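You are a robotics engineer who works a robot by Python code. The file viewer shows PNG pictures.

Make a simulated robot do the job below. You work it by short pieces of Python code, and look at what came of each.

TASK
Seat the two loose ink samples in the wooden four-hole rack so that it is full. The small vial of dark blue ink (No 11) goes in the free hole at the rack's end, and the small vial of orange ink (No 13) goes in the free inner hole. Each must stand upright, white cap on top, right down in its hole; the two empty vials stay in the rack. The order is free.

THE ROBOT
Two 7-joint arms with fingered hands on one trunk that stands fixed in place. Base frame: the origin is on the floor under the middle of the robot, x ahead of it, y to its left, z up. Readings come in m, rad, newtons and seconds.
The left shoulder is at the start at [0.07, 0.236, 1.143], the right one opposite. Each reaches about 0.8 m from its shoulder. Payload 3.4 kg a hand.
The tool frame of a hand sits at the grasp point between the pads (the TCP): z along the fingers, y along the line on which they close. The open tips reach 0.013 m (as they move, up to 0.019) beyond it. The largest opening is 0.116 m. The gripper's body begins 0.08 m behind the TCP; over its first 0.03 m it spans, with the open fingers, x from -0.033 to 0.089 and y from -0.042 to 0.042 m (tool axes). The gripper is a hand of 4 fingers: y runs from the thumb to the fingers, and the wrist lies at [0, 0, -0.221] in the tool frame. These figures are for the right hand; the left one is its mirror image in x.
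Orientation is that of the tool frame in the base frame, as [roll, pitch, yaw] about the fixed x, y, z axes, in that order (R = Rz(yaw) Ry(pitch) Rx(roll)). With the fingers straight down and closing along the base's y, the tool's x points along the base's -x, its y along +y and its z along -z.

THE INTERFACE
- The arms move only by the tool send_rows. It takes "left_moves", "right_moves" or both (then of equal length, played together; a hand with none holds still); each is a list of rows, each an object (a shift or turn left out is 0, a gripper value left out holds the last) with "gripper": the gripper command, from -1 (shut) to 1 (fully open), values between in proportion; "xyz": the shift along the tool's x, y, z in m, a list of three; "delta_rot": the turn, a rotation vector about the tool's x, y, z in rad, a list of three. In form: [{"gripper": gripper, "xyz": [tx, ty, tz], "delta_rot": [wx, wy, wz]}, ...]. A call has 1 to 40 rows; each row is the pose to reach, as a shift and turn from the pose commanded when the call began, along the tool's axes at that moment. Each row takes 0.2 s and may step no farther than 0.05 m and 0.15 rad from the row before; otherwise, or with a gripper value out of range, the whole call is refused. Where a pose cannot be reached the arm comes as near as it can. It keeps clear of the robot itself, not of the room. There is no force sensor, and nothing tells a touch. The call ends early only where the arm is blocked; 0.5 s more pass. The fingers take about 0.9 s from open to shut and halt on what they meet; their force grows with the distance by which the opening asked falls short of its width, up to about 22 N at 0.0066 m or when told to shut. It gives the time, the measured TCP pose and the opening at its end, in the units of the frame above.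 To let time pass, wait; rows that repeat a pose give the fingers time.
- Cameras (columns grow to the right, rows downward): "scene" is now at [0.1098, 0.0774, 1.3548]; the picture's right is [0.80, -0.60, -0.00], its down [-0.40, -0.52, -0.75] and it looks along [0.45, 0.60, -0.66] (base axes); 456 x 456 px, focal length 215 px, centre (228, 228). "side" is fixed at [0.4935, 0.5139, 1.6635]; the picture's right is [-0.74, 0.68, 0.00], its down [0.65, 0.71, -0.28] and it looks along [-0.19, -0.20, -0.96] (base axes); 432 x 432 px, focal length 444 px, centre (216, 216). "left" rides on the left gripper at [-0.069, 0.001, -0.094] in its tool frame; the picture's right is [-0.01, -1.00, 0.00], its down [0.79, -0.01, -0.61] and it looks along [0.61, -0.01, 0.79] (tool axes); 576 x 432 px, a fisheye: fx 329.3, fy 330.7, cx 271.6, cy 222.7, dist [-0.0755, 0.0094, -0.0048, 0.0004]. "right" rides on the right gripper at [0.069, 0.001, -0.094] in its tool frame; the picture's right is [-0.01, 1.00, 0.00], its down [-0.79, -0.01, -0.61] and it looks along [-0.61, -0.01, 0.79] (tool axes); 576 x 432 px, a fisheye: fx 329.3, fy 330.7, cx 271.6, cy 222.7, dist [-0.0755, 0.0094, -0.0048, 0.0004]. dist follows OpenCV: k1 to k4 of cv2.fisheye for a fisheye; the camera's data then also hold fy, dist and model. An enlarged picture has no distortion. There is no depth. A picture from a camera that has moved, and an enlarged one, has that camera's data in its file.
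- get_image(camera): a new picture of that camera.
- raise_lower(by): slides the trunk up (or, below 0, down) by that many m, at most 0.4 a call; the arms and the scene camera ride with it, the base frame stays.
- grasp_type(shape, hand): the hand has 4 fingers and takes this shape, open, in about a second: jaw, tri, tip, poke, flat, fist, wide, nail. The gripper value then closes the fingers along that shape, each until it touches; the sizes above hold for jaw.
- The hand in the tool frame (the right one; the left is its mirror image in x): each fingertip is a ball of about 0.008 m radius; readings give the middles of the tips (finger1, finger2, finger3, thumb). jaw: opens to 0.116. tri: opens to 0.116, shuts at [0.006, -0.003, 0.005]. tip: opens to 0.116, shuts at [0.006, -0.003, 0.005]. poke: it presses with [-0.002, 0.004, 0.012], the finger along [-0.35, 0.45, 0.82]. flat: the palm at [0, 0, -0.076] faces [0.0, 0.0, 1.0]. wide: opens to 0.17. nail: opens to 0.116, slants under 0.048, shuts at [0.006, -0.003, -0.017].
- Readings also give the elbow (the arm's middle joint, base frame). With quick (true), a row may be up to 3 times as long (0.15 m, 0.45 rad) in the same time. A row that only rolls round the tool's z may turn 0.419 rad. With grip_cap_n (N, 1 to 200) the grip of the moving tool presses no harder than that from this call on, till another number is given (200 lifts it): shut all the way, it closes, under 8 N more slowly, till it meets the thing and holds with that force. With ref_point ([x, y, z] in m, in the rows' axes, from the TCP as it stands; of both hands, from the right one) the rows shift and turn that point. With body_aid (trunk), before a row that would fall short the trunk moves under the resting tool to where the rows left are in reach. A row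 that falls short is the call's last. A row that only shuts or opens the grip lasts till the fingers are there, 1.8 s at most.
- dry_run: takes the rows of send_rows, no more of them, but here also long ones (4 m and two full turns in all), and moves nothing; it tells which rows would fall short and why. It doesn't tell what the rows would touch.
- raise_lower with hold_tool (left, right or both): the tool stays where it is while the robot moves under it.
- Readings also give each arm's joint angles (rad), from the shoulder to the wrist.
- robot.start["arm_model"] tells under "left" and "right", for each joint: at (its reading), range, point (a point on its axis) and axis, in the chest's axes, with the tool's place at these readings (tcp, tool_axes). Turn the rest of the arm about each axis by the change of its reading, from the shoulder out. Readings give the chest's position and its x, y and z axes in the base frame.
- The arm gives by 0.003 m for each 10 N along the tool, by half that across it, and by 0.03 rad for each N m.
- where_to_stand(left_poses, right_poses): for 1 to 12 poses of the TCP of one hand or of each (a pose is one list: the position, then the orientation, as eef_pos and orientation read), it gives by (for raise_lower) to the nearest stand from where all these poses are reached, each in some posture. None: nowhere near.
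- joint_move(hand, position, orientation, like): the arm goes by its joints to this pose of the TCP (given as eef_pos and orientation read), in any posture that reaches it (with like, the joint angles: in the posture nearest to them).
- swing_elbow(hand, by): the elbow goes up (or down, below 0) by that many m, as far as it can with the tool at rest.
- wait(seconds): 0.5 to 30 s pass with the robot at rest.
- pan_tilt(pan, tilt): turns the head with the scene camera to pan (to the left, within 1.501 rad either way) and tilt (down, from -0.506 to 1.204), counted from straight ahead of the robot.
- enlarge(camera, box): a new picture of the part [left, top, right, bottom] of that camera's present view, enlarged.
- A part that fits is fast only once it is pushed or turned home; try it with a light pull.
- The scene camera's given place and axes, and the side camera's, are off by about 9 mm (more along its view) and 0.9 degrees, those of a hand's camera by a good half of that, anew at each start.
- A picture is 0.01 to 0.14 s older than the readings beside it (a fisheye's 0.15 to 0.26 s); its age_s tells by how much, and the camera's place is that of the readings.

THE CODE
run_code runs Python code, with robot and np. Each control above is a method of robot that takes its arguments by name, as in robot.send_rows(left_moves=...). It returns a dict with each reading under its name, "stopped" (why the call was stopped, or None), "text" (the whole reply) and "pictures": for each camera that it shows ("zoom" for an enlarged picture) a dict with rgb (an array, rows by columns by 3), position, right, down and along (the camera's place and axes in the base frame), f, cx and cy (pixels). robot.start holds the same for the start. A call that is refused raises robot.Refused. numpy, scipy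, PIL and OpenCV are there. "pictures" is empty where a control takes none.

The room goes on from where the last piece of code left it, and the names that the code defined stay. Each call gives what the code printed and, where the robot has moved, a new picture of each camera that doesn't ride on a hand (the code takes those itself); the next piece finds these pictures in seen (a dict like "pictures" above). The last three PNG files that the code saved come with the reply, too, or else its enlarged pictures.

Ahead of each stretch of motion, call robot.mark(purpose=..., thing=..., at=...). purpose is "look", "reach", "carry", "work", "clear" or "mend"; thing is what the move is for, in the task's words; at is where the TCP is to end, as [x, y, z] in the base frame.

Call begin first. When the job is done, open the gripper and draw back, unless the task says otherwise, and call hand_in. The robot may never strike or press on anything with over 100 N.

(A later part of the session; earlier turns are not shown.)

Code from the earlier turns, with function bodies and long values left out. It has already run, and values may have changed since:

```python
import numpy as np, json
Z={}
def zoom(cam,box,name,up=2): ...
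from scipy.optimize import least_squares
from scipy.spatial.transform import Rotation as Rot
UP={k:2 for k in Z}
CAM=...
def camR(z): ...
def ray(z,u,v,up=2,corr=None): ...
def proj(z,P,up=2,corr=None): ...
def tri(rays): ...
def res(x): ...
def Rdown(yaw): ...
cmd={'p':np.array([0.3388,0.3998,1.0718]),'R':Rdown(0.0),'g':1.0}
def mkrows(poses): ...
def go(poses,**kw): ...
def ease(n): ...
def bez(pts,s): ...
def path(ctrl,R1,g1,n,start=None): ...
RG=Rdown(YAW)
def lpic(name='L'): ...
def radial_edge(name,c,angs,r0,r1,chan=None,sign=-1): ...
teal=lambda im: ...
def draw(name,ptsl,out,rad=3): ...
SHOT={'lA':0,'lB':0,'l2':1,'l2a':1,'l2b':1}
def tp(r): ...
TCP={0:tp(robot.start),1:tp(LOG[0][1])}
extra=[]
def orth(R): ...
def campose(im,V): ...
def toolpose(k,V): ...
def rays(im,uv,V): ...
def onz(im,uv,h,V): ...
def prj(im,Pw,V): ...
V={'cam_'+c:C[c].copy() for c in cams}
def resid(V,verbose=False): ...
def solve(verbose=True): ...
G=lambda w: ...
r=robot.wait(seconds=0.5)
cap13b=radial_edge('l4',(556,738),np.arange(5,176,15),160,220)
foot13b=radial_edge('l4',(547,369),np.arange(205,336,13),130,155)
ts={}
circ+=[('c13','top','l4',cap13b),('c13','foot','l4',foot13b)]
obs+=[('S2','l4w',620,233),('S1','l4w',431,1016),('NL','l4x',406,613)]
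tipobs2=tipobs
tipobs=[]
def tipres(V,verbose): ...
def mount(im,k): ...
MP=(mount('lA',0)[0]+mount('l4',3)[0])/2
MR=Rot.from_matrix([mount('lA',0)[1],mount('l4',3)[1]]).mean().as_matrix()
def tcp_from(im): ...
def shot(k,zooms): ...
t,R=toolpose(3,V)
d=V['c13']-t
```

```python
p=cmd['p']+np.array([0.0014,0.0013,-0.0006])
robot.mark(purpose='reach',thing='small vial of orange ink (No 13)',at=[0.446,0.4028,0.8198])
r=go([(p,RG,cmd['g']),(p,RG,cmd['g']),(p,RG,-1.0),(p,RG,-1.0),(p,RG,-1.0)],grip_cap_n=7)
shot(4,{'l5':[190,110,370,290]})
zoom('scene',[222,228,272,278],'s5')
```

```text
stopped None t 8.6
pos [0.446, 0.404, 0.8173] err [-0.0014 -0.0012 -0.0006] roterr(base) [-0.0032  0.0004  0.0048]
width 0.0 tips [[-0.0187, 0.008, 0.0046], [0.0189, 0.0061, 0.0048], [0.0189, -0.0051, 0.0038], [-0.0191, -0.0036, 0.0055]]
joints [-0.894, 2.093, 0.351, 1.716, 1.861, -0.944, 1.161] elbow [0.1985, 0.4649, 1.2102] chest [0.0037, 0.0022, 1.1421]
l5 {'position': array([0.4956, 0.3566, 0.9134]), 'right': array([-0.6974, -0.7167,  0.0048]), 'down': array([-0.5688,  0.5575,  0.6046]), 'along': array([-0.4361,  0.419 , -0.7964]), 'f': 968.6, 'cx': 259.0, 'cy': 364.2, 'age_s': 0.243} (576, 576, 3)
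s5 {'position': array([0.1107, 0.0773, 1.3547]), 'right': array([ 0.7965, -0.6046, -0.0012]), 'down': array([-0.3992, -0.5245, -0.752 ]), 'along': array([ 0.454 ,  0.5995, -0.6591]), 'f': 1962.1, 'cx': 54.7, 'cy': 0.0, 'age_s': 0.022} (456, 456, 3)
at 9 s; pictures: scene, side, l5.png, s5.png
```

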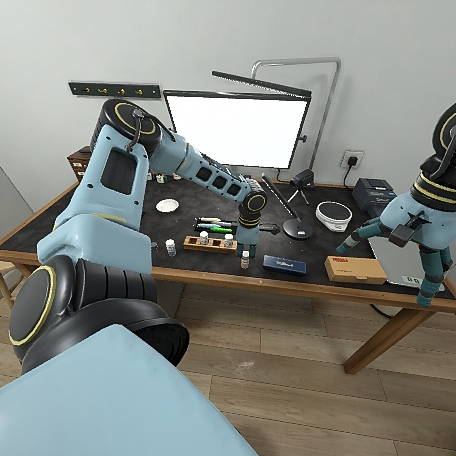

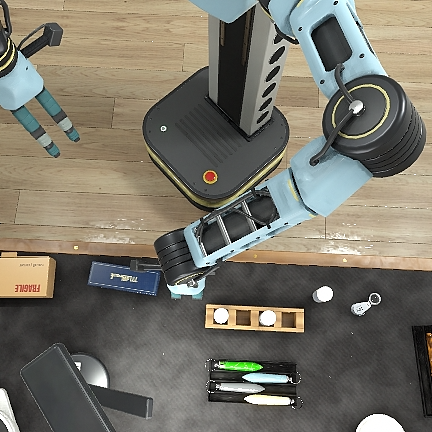

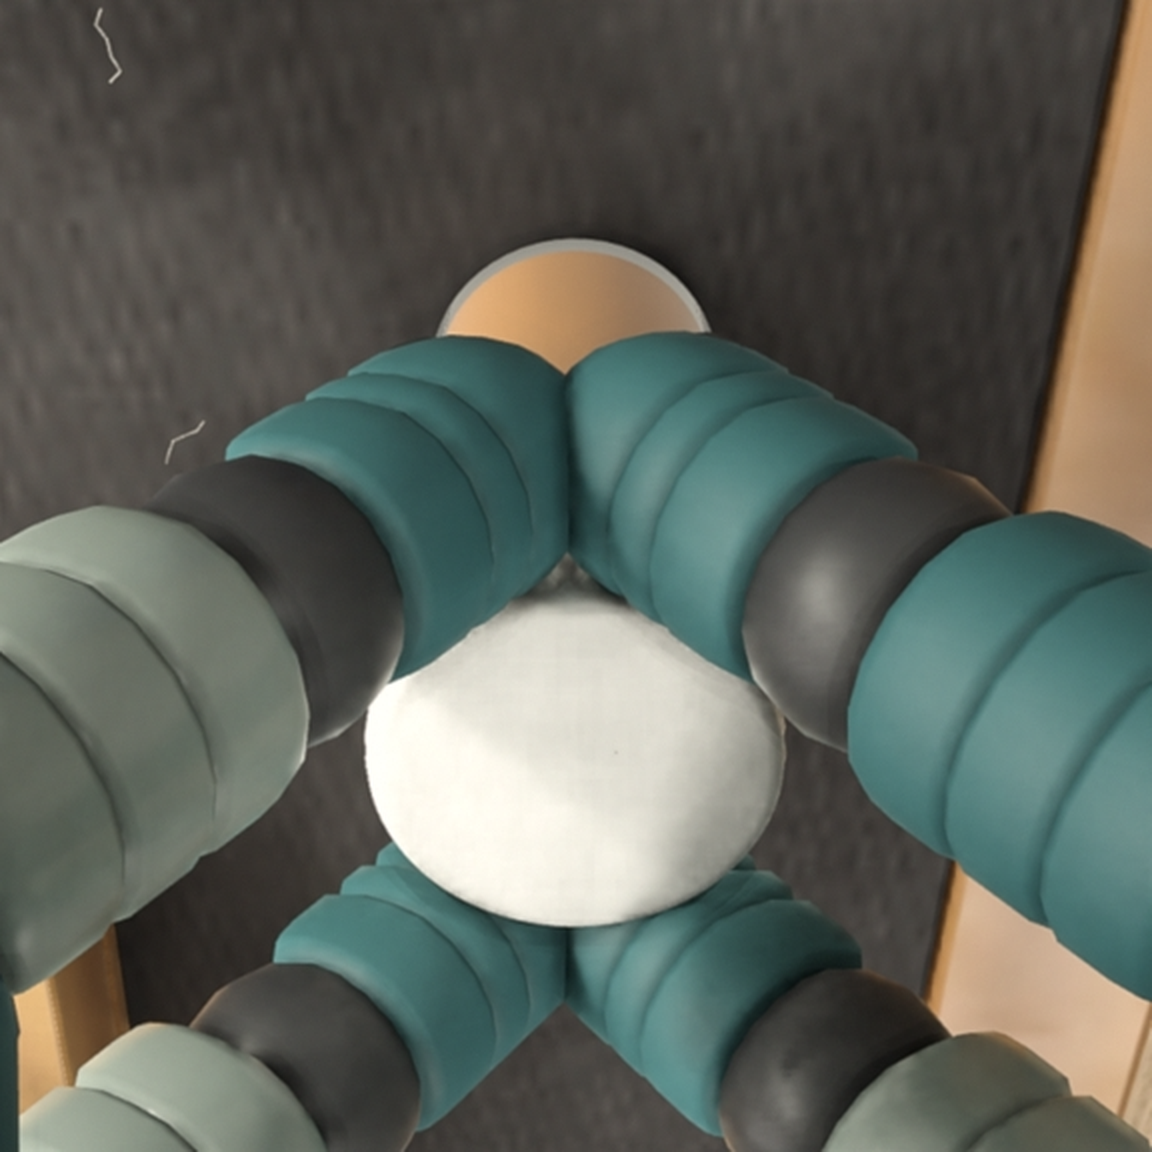

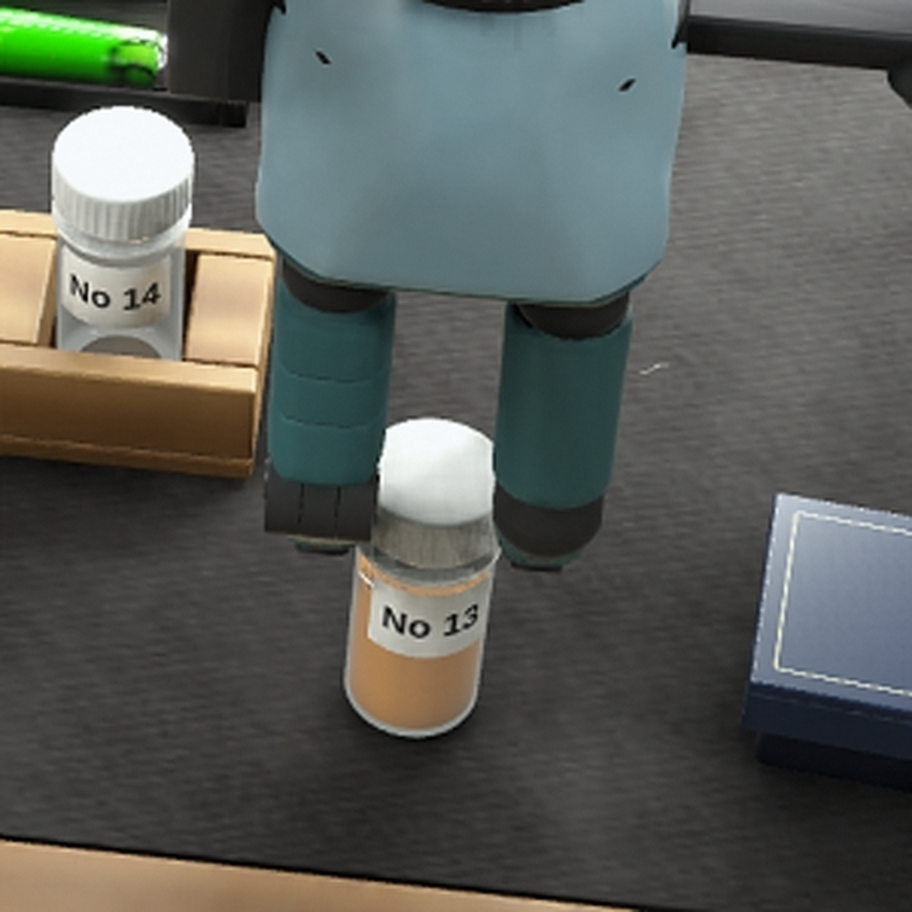

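```python
robot.mark(purpose='carry',thing='small vial of orange ink (No 13)',at=[0.4196,0.528,0.826])
p=cmd['p'].copy()
r=go([(p+[0,0,h],RG,-1.0) for h in(0.003,0.008,0.012,0.012)])
shot(5,{'l6':[190,110,370,290]})
zoom('scene',[222,228,272,278],'s6')
```

```text
stopped None t 9.7
pos [0.4466, 0.4025, 0.8298] err [-0.0008 -0.0027 -0.0001] roterr(base) [-0.0032  0.0004  0.0048]
width 0.0 tips [[-0.0187, 0.008, 0.0046], [0.0189, 0.0061, 0.0048], [0.0189, -0.0051, 0.0038], [-0.0197, -0.0041, 0.0042]]
joints [-0.855, 2.084, 0.347, 1.728, 1.864, -0.976, 1.162] elbow [0.1965, 0.4691, 1.2166] chest [0.0036, 0.0022, 1.1421]
l6 {'position': array([0.4955, 0.3541, 0.9246]), 'right': array([-0.697 , -0.7171,  0.0043]), 'down': array([-0.5685,  0.5562,  0.6062]), 'along': array([-0.437 ,  0.4201, -0.7953]), 'f': 968.6, 'cx': 259.0, 'cy': 364.2, 'age_s': 0.253} (576, 576, 3)
s6 {'position': array([0.1106, 0.0773, 1.3547]), 'right': array([ 0.7965, -0.6046, -0.0012]), 'down': array([-0.3992, -0.5245, -0.752 ]), 'along': array([ 0.4541,  0.5995, -0.6591]), 'f': 1962.1, 'cx': 54.7, 'cy': 0.0, 'age_s': 0.032} (456, 456, 3)
at 10 s; pictures: scene, side, l6.png, s6.png
```

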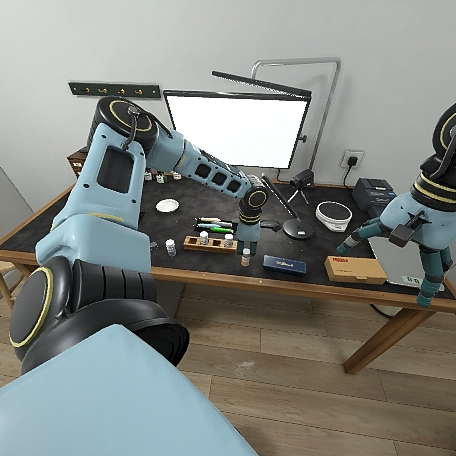

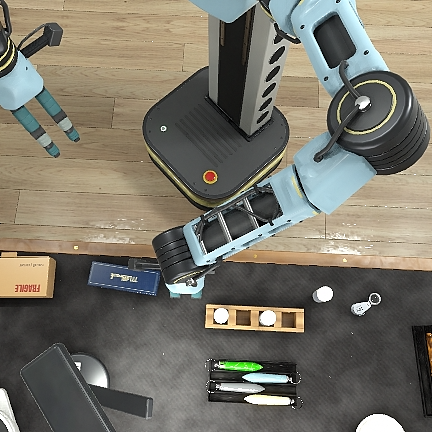

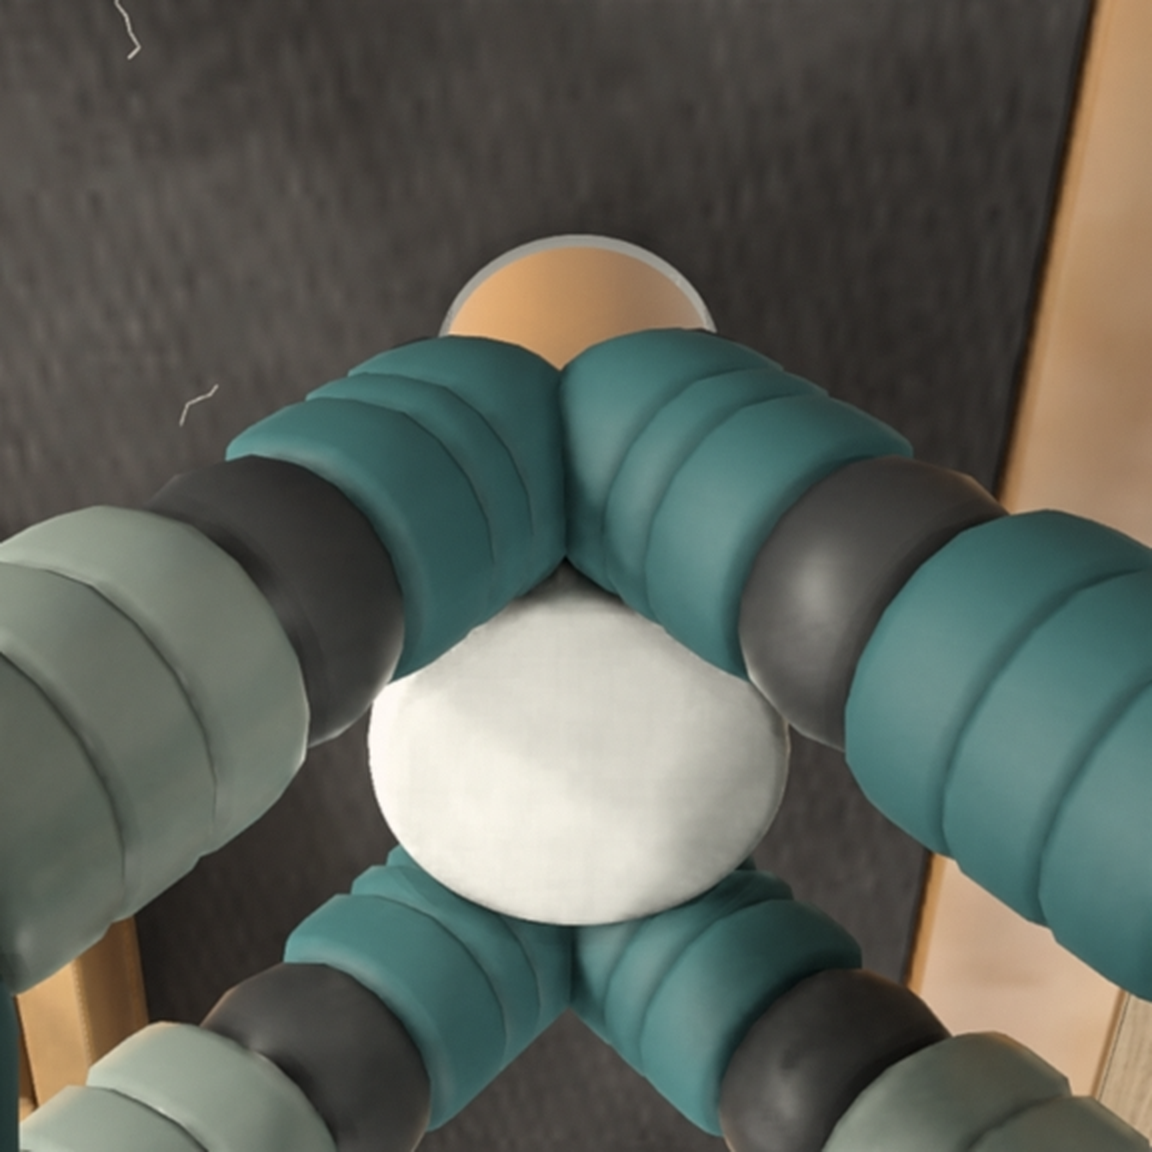

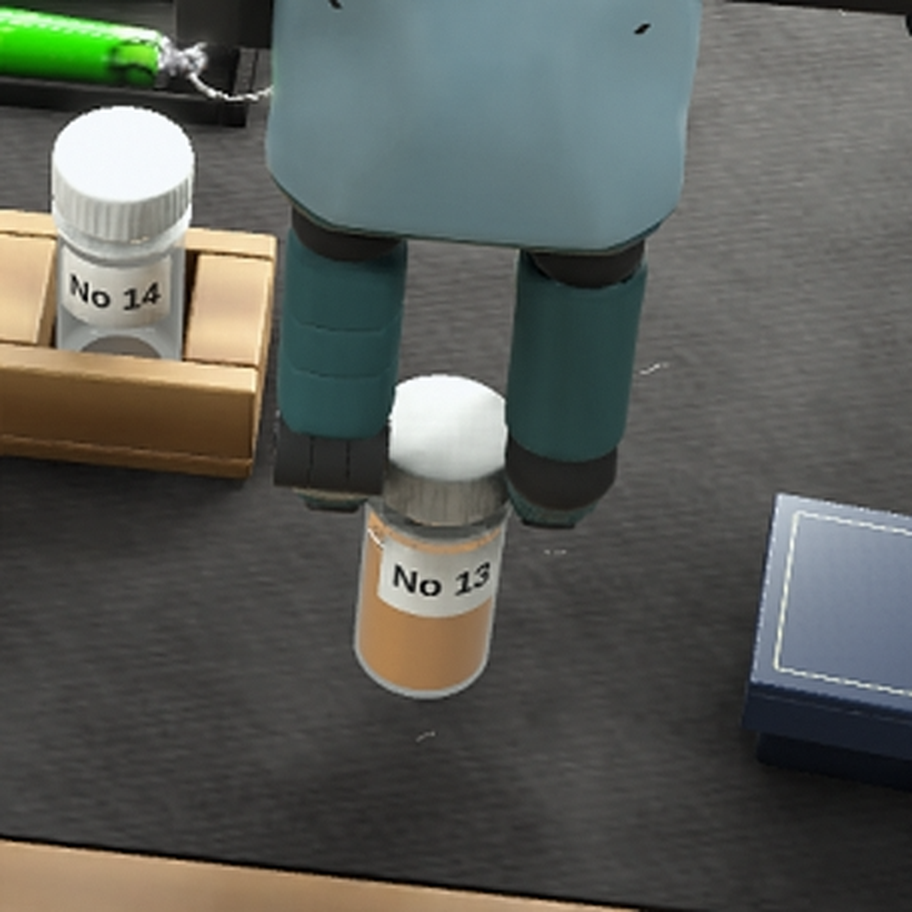

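```python
zr=np.mean([V[n][2] for n in('NL','FL','NR','FR')])
rc=np.mean([V[n] for n in('NL','FL','NR','FR')],0)
u=(V['NR']+V['FR']-V['NL']-V['FL']);u[2]=0;u/=np.linalg.norm(u);nn=np.array([-u[1],u[0],0])
print('rack',rc.round(4),np.degrees(np.arctan2(u[1],u[0])))
RK=lambda q:np.c_[(np.atleast_2d(q)-rc)@u,(np.atleast_2d(q)-rc)@nn]
print('corners',RK([V[n] for n in('NL','FL','NR','FR')]).round(4))
print('h3 lB',RK(onz('lB',[(308,172),(453,329),(360,470),(217,325)],zr,V)).round(4))
print('h1 lA',RK(onz('lA',[(517,693),(617,779),(672,695)],zr,V)).round(4))
print('h3 dC',RK(onz('dC',[(280,345),(396,349),(392,468),(276,463)],zr,V)).round(4))
print('h1 dC',RK(onz('dC',[(629,361),(744,366),(744,485),(628,480)],zr,V)).round(4))
print('c12,c14',RK([V['c12'],V['c14']]).round(4))
def inhand(im,capc,capr,capang,footc,footr,footang):
    cp=radial_edge(im,capc,capang,*capr);fp=radial_edge(im,footc,footang,*footr)
    t,R=toolpose(SHOT[im],V);H=V['c13'][2]-V['ztab'][0]-0.0005
    def rs(x):
        top=x[:3];ax=np.array([x[3],x[4],1.0]);ax/=np.linalg.norm(ax);out=[]
        for pts,c,rad in((cp,top,V['rcap'][0]),(fp,top+H*ax,V['rbody'][0])):
            p,d=rays(im,pts,V);p=R.T@(p-t);d=d@R
            q=p+d*(((c-p)@ax)/(d@ax))[:,None];out+=list((np.linalg.norm(q-c,axis=1)-rad)/0.0001)
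        return np.r_[out,x[0]/0.0004]
    s=least_squares(rs,[0,0,0,0,0],x_scale=1e-3,loss='soft_l1')
    ax=np.array([s.x[3],s.x[4],1.0]);ax/=np.linalg.norm(ax)
    top=s.x[:3];foot=top+H*ax
    print('top(tool)',top.round(4),'foot(tool)',foot.round(4),'tilt deg',np.degrees(s.x[3:]).round(2),'cost',round(s.cost,1))
    draw(im,[(cp,(255,0,0)),(fp,(0,255,0))],'o1.png')
    return top,foot
top,foot=inhand('l6',(579,752),(160,225),np.r_[np.arange(-5,40,8),np.arange(50,131,12),np.arange(140,186,8)],(579,375),(130,155),np.arange(205,336,10))
```

```text
rack [0.4044 0.5435 0.7877] -45.01829259025906
corners [[-0.0943 -0.0216]
 [-0.0944  0.0216]
 [ 0.0944 -0.0215]
 [ 0.0943  0.0215]]
h3 lB [[ 0.0365  0.0146]
 [ 0.0364 -0.0145]
 [ 0.0069 -0.0143]
 [ 0.0071  0.0148]]
h1 lA [[-0.0799  0.0146]
 [-0.0803 -0.0142]
 [-0.0509 -0.0143]]
h3 dC [[ 0.0363 -0.0142]
 [ 0.0073 -0.0146]
 [ 0.0076  0.0144]
 [ 0.0363  0.0145]]
h1 dC [[-0.051  -0.0143]
 [-0.0798 -0.0145]
 [-0.0797  0.0144]
 [-0.0509  0.0146]]
c12,c14 [[-0.0217  0.0003]
 [ 0.0654  0.0001]]
top(tool) [-0.0015  0.0006 -0.0027] foot(tool) [-0.0004 -0.0007  0.0544] tilt deg [ 1.05 -1.32] cost 4.9
at 10 s; pictures: o1.png
```

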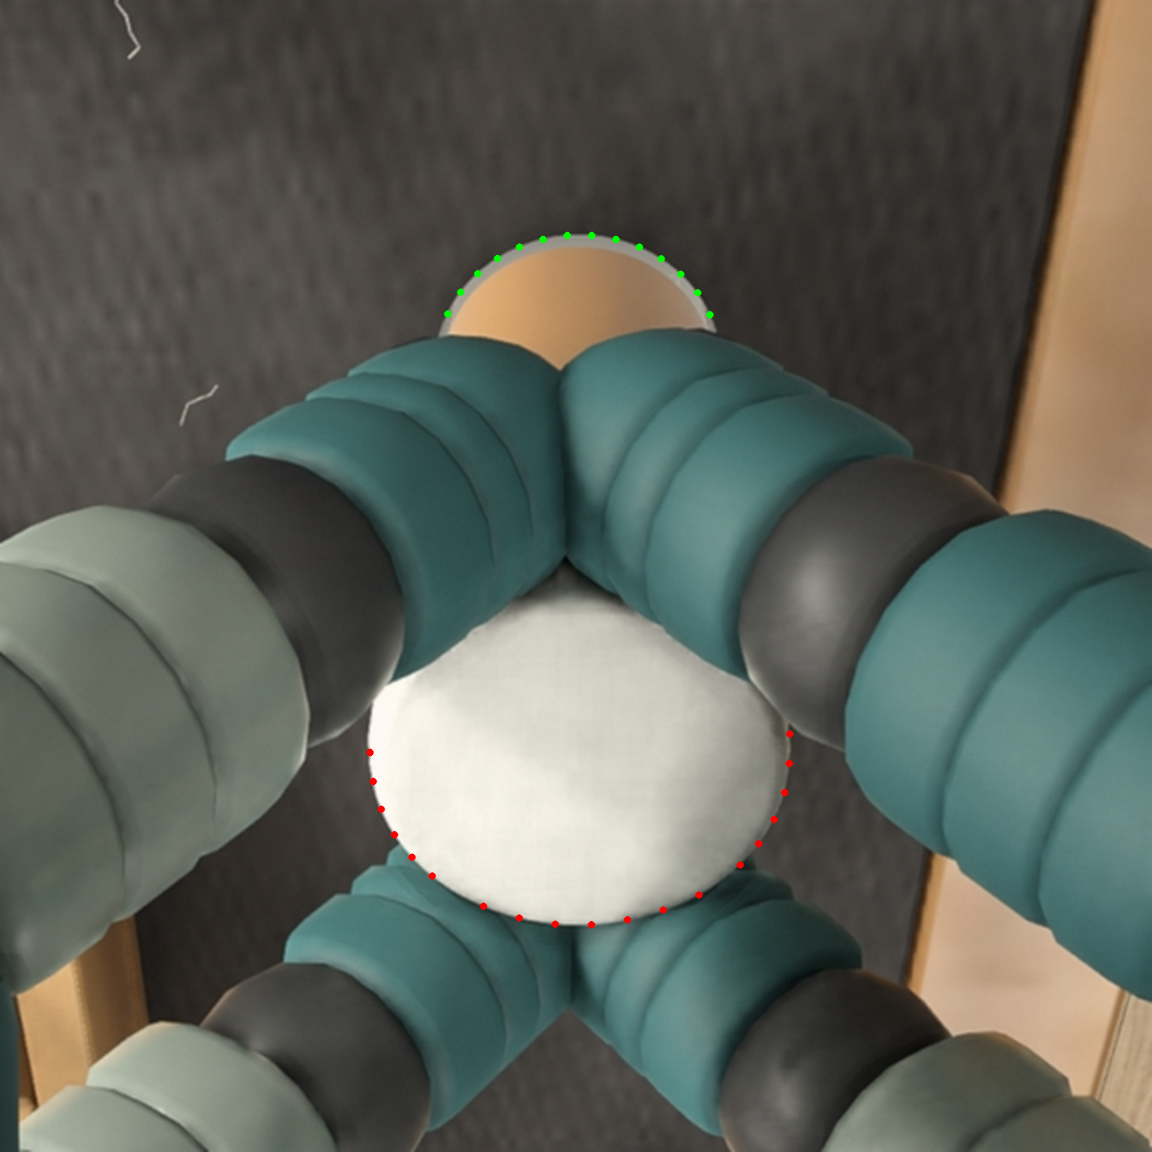

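```python
h3=rc+0.0218*u;h1=rc-0.0654*u
off=TCP[5][0]-cmd['p'];print('off',off.round(4))
tgt=np.array([h3[0]+0.0005+0.001,h3[1]+0.0005+0.002,0.854])
def ease(n):
    t=np.arange(1,n+1)/n
    return t*t*(3-2*t)
p0=cmd['p'].copy()
ps=path([[p0[0],p0[1],0.89],np.r_[(tgt-0.05*nn)[:2],0.925],[tgt[0],tgt[1],0.905],tgt],RG,-1.0,13)
allp=[p0]+[q[0] for q in ps]
for q in allp:
    print(q.round(3),'foot z',round(q[2]-0.056,3),'d14',round(np.linalg.norm(q[:2]-V['c14'][:2]),3),'d12',round(np.linalg.norm(q[:2]-V['c12'][:2]),3),RK(q).round(3))
print(robot.dry_run(left_moves=mkrows(ps))['text'])
```

```text
off [-0.0013 -0.0028  0.0009]
[0.447 0.405 0.83 ] foot z 0.774 d14 0.092 d12 0.164 [[ 0.128 -0.067]]
[0.447 0.405 0.834] foot z 0.778 d14 0.092 d12 0.164 [[ 0.128 -0.067]]
[0.446 0.407 0.845] foot z 0.789 d14 0.09 d12 0.162 [[ 0.126 -0.067]]
[0.442 0.414 0.859] foot z 0.803 d14 0.084 d12 0.155 [[ 0.119 -0.065]]
[0.435 0.426 0.875] foot z 0.819 d14 0.073 d12 0.14 [[ 0.105 -0.061]]
[0.427 0.445 0.889] foot z 0.833 d14 0.058 d12 0.12 [[ 0.085 -0.054]]
[0.419 0.467 0.898] foot z 0.842 d14 0.044 d12 0.097 [[ 0.064 -0.044]]
[0.414 0.489 0.902] foot z 0.846 d14 0.037 d12 0.075 [[ 0.046 -0.032]]
[0.414 0.507 0.898] foot z 0.842 d14 0.038 d12 0.058 [[ 0.033 -0.019]]
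[0.416 0.519 0.89 ] foot z 0.834 d14 0.041 d12 0.048 [[ 0.025 -0.009]]
[0.419 0.527 0.878] foot z 0.822 d14 0.043 d12 0.044 [[ 0.022 -0.002]]
[0.421 0.53  0.866] foot z 0.81 d14 0.044 d12 0.043 [[0.021 0.002]]
[0.421 0.531 0.857] foot z 0.801 d14 0.044 d12 0.043 [[0.021 0.003]]
[0.421 0.531 0.854] foot z 0.798 d14 0.044 d12 0.043 [[0.021 0.003]]
every row is in reach
left fingertips at the last pose, as now bent (base frame): [[0.439, 0.522, 0.85], [0.411, 0.547, 0.851], [0.403, 0.539, 0.851], [0.431, 0.513, 0.851]]
at 10 s; pictures: scene, side
```

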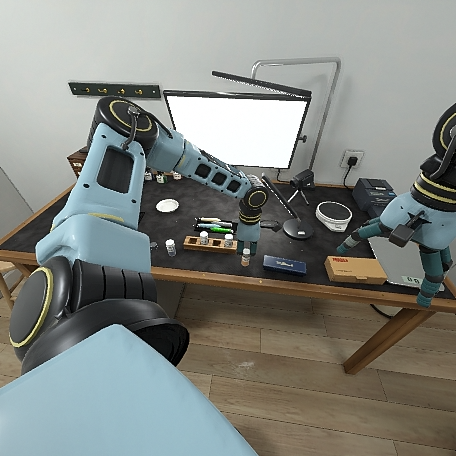

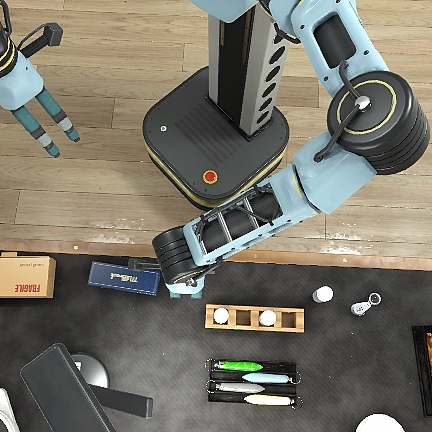

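```python
robot.mark(purpose='carry',thing='small vial of orange ink (No 13)',at=[0.4203,0.5286,0.825])
r=go(ps+[ps[-1]])
shot(6,{'l7':[190,70,370,280],'l7a':[225,85,325,185]})
zoom('scene',[196,212,246,262],'s7')
print(TCP[6][0].round(4))
```

```text
stopped None t 12.6
pos [0.4219, 0.5301, 0.8545] err [ 0.0006 -0.0005  0.0005] roterr(base) [0.0011 0.0003 0.0048]
width 0.0 tips [[-0.0187, 0.008, 0.0046], [0.0189, 0.0061, 0.0048], [0.0189, -0.0051, 0.0038], [-0.0197, -0.0041, 0.0042]]
joints [-0.604, 1.827, 0.201, 1.517, 1.82, -1.173, 0.787] elbow [0.1344, 0.4997, 1.189] chest [0.0035, 0.0026, 1.1421]
l7 {'position': array([0.4711, 0.4821, 0.9486]), 'right': array([-0.6977, -0.7164,  0.001 ]), 'down': array([-0.5682,  0.5543,  0.6082]), 'along': array([-0.4363,  0.4238, -0.7938]), 'f': 808.8, 'cx': 262.7, 'cy': 428.4, 'age_s': 0.253} (576, 576, 3)
l7a {'position': array([0.4711, 0.4821, 0.9486]), 'right': array([-0.6977, -0.7164,  0.001 ]), 'down': array([-0.5682,  0.5543,  0.6082]), 'along': array([-0.4363,  0.4238, -0.7938]), 'f': 1696.4, 'cx': 268.5, 'cy': 770.6, 'age_s': 0.253} (576, 576, 3)
s7 {'position': array([0.1104, 0.0778, 1.3547]), 'right': array([ 0.7965, -0.6046, -0.0008]), 'down': array([-0.3991, -0.5248, -0.7519]), 'along': array([ 0.4541,  0.5992, -0.6593]), 'f': 1962.1, 'cx': 291.8, 'cy': 145.9, 'age_s': 0.032} (456, 456, 3)
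[0.4218 0.5309 0.855 ]
at 13 s; pictures: scene, side, l7.png, l7a.png, s7.png
```

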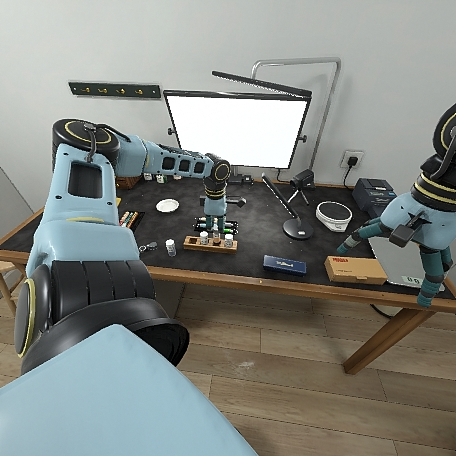

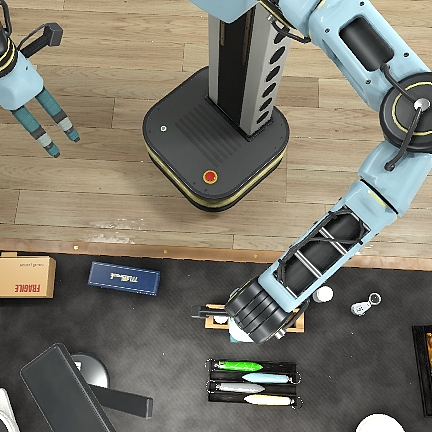

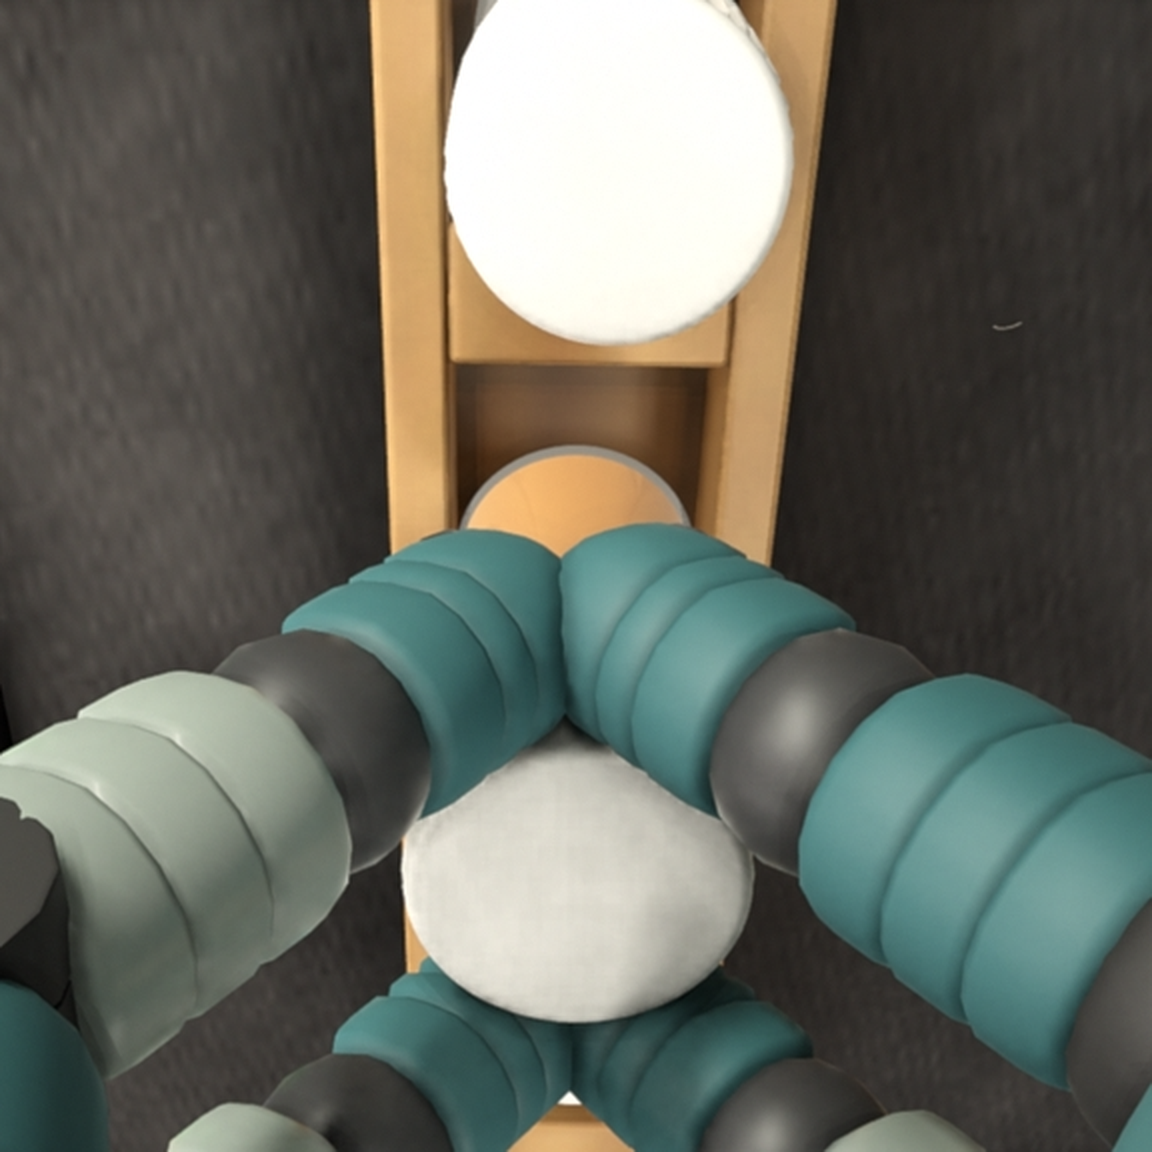

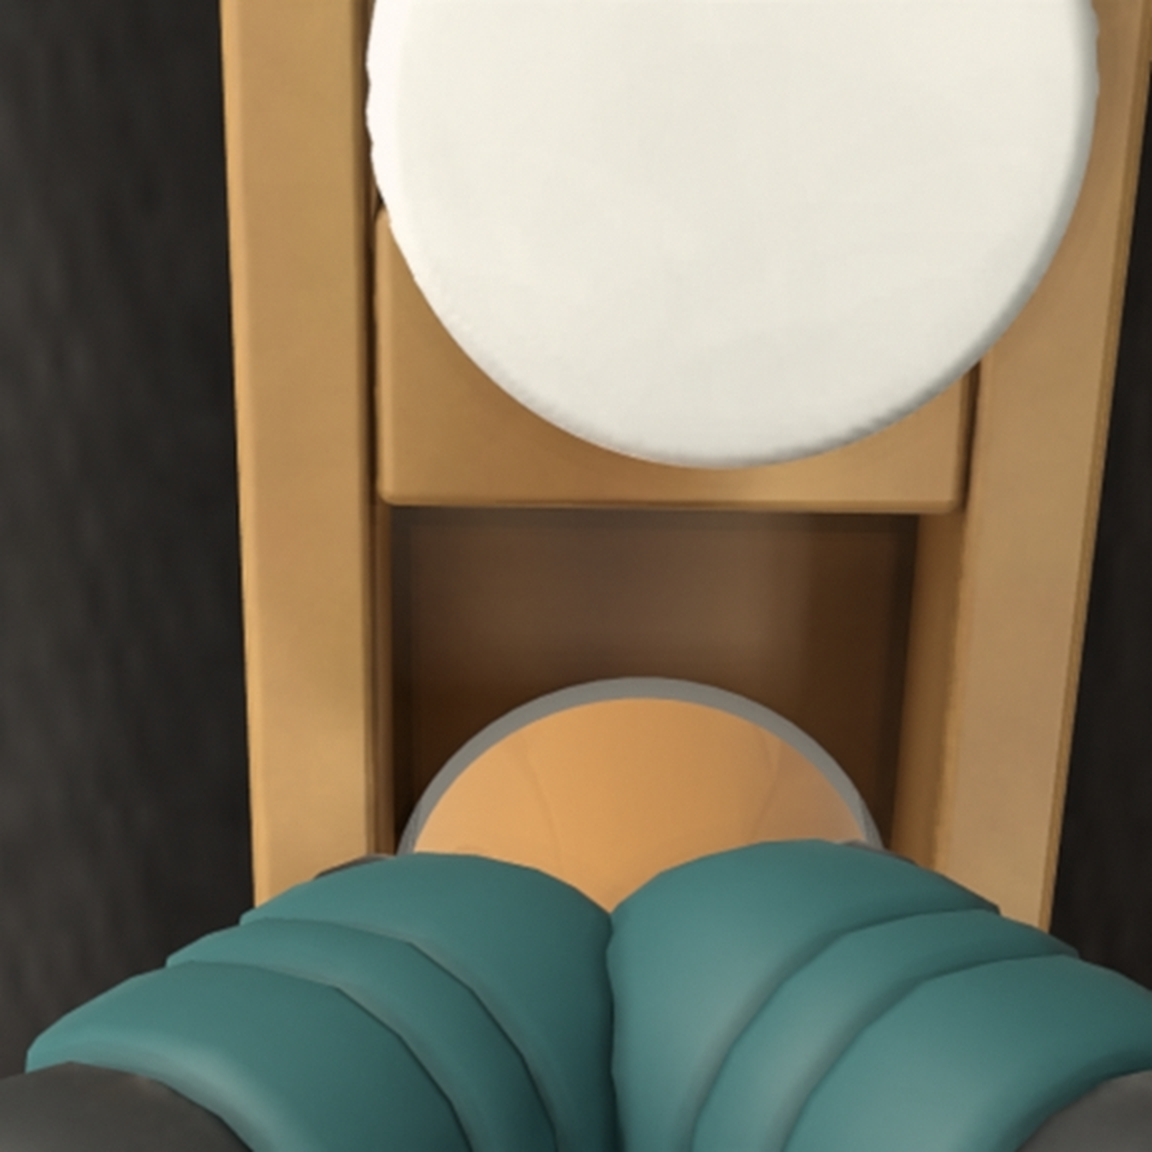

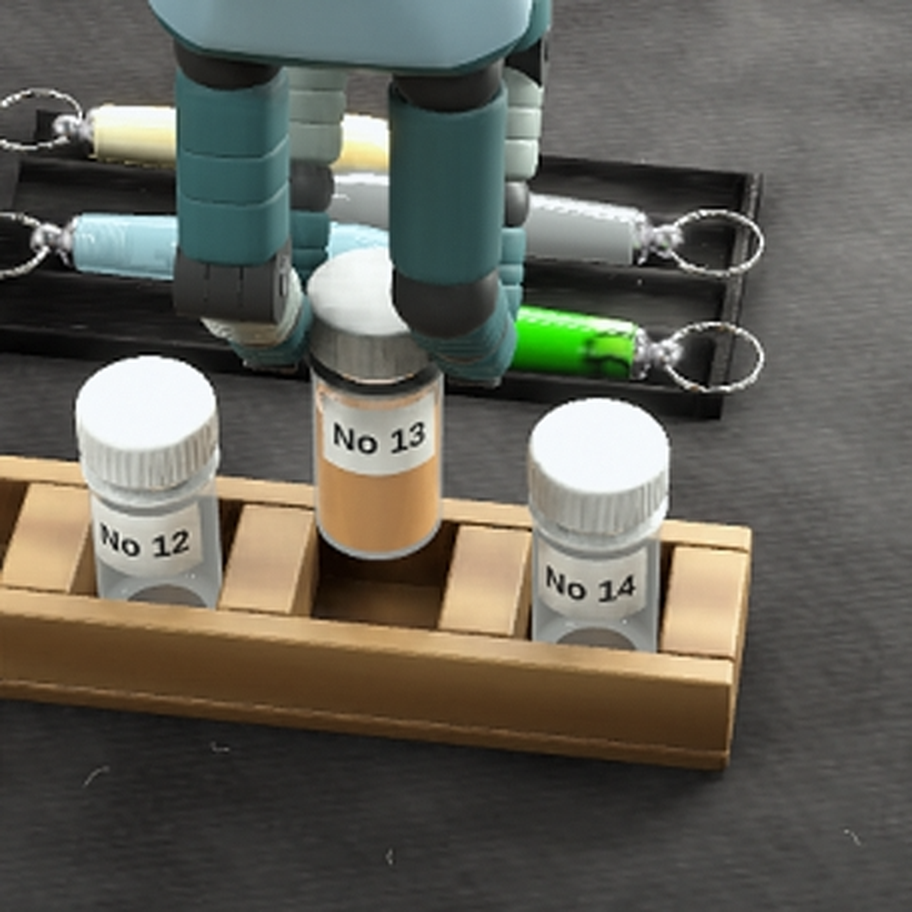

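```python
print('hole near corners',RK(onz('l7a',[(376,506),(966,515)],zr,V)).round(4))
print('outer edges',RK(onz('l7a',[(221,20),(254,890),(1148,80),(1051,920)],zr,V)).round(4))
cap14=radial_edge('l7',(619,165),np.arange(0,181,15),160,195)
def fitcirc(q):
    s=least_squares(lambda x:np.linalg.norm(q[:,:2]-x[:2],axis=1)-x[2],np.r_[q[:,:2].mean(0),0.013]);return s.x
c=fitcirc(onz('l7',cap14,V['c14'][2],V));print('c14',RK([c[0],c[1],0]).round(4),c[2])
fp=radial_edge('l7a',(640,920),np.arange(212,329,8),230,265)
t,R=toolpose(6,V)
for fz in(0.0545,0.0555,0.0565):
    zf=t[2]-fz;c=fitcirc(onz('l7a',fp,zf,V));print('foot z',round(zf,4),RK([c[0],c[1],0]).round(4),round(c[2],4),'tool',(R.T@(np.r_[c[:2],zf]-t)).round(4))
UP['s7']=2;CAM['s7']='scene'
print('scene NR,FR',RK(onz('s7',[(731,684),(751,529)],zr,V)).round(4))
fs=radial_edge('s7',(378,512),np.arange(20,161,14),35,70,lambda im:im[...,2])
for zf in(0.798,0.7995,0.801):
    c=fitcirc(onz('s7',fs,zf,V));print('scene foot',zf,RK([c[0],c[1],0]).round(4),round(c[2],4))
draw('l7a',[(fp,(0,255,0))],'o1.png');draw('s7',[(fs,(0,255,0))],'o2.png',2)
print('tcp',RK(t).round(4))
```

```text
hole near corners [[ 0.0372  0.0162]
 [ 0.0372 -0.0132]]
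outer edges [[ 0.0598  0.023 ]
 [ 0.0161  0.023 ]
 [ 0.0578 -0.0197]
 [ 0.015  -0.0199]]
c14 [[0.0666 0.0018]] 0.012856858329302664
foot z 0.8005 [[0.0215 0.0029]] 0.0123 tool [-0.0004 -0.0005  0.0545]
foot z 0.7995 [[0.021  0.0028]] 0.0124 tool [ 0.0001 -0.0006  0.0555]
foot z 0.7985 [[0.0205 0.0028]] 0.0125 tool [ 0.0006 -0.0006  0.0565]
scene NR,FR [[ 0.0944 -0.0216]
 [ 0.0942  0.0208]]
scene foot 0.798 [[0.022  0.0044]] 0.0123
scene foot 0.7995 [[0.0222 0.0029]] 0.0123
scene foot 0.801 [[0.0225 0.0014]] 0.0123
tcp [[0.0213 0.0034]]
at 13 s; pictures: o1.png, o2.png
```

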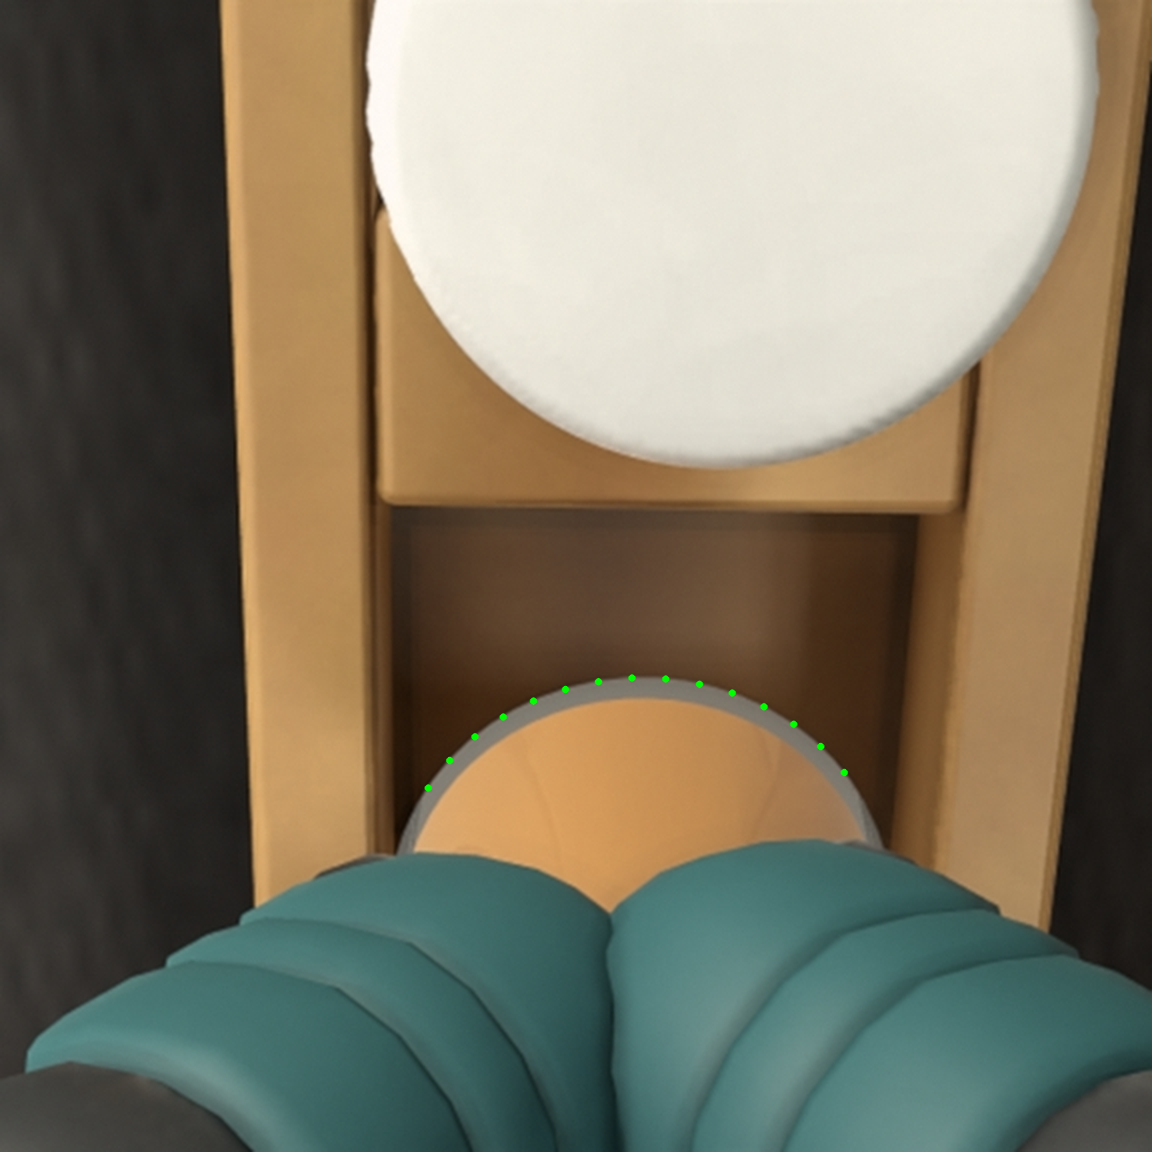

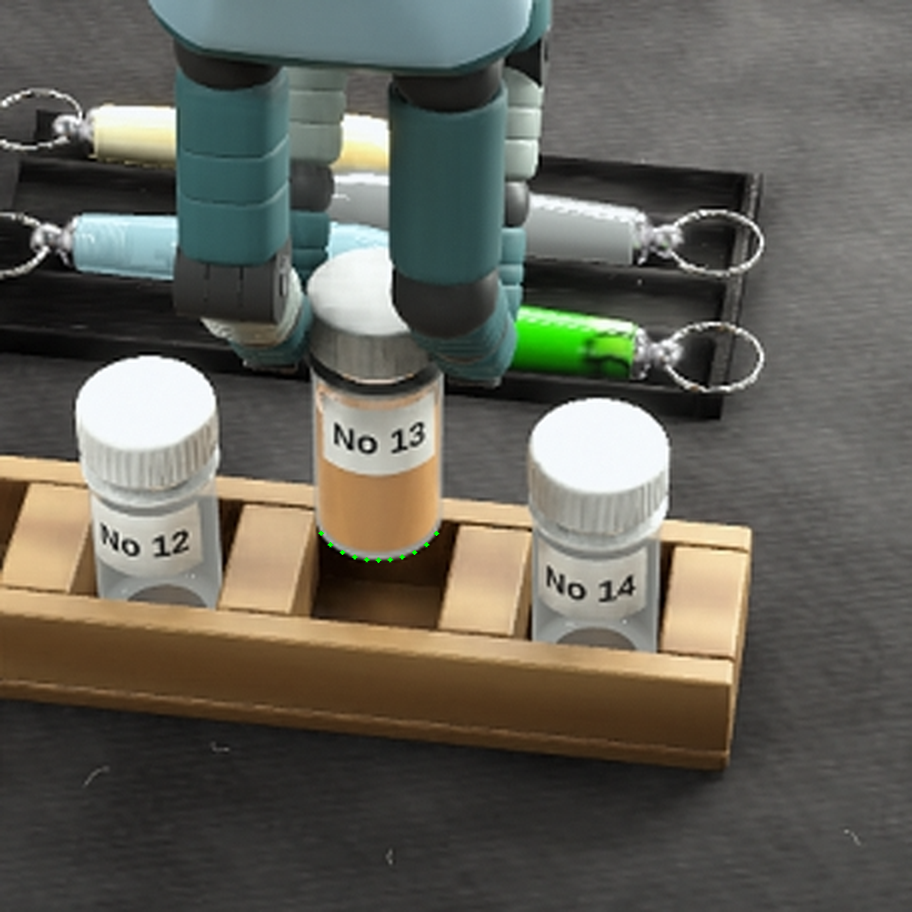

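```python
p=cmd['p']+0.0005*u-0.0020*nn
p[2]=0.8450
r=go(path([[p[0],p[1],0.851],p],RG,-1.0,3)+[(p,RG,-1.0)])
shot(7,{'l8a':[225,85,325,185]})
zoom('scene',[196,212,246,262],'s8');UP['s8']=2;CAM['s8']='scene'
print(TCP[7][0].round(4),RK(TCP[7][0]).round(4))
```

```text
stopped None t 13.6
pos [0.4187, 0.5272, 0.8446] err [-0.0015 -0.0016 -0.0004] roterr(base) [0.0011 0.0003 0.0048]
width 0.0 tips [[-0.0187, 0.008, 0.0046], [0.0189, 0.0061, 0.0048], [0.0189, -0.0051, 0.0038], [-0.0197, -0.0041, 0.0042]]
joints [-0.628, 1.826, 0.199, 1.524, 1.817, -1.143, 0.794] elbow [0.1379, 0.4991, 1.1863] chest [0.0035, 0.0026, 1.1421]
l8a {'position': array([0.4689, 0.4811, 0.9392]), 'right': array([-0.6984, -0.7157, -0.0014]), 'down': array([-0.57  ,  0.5551,  0.6057]), 'along': array([-0.4327,  0.4238, -0.7957]), 'f': 1696.4, 'cx': 268.5, 'cy': 770.6, 'age_s': 0.253} (576, 576, 3)
s8 {'position': array([0.1104, 0.0778, 1.3547]), 'right': array([ 0.7965, -0.6046, -0.0008]), 'down': array([-0.3991, -0.5248, -0.7519]), 'along': array([ 0.4542,  0.5992, -0.6593]), 'f': 1962.1, 'cx': 291.8, 'cy': 145.9, 'age_s': 0.033} (456, 456, 3)
[0.42   0.5299 0.8454] [[0.0207 0.0014]]
at 14 s; pictures: scene, side, l8a.png, s8.png
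```

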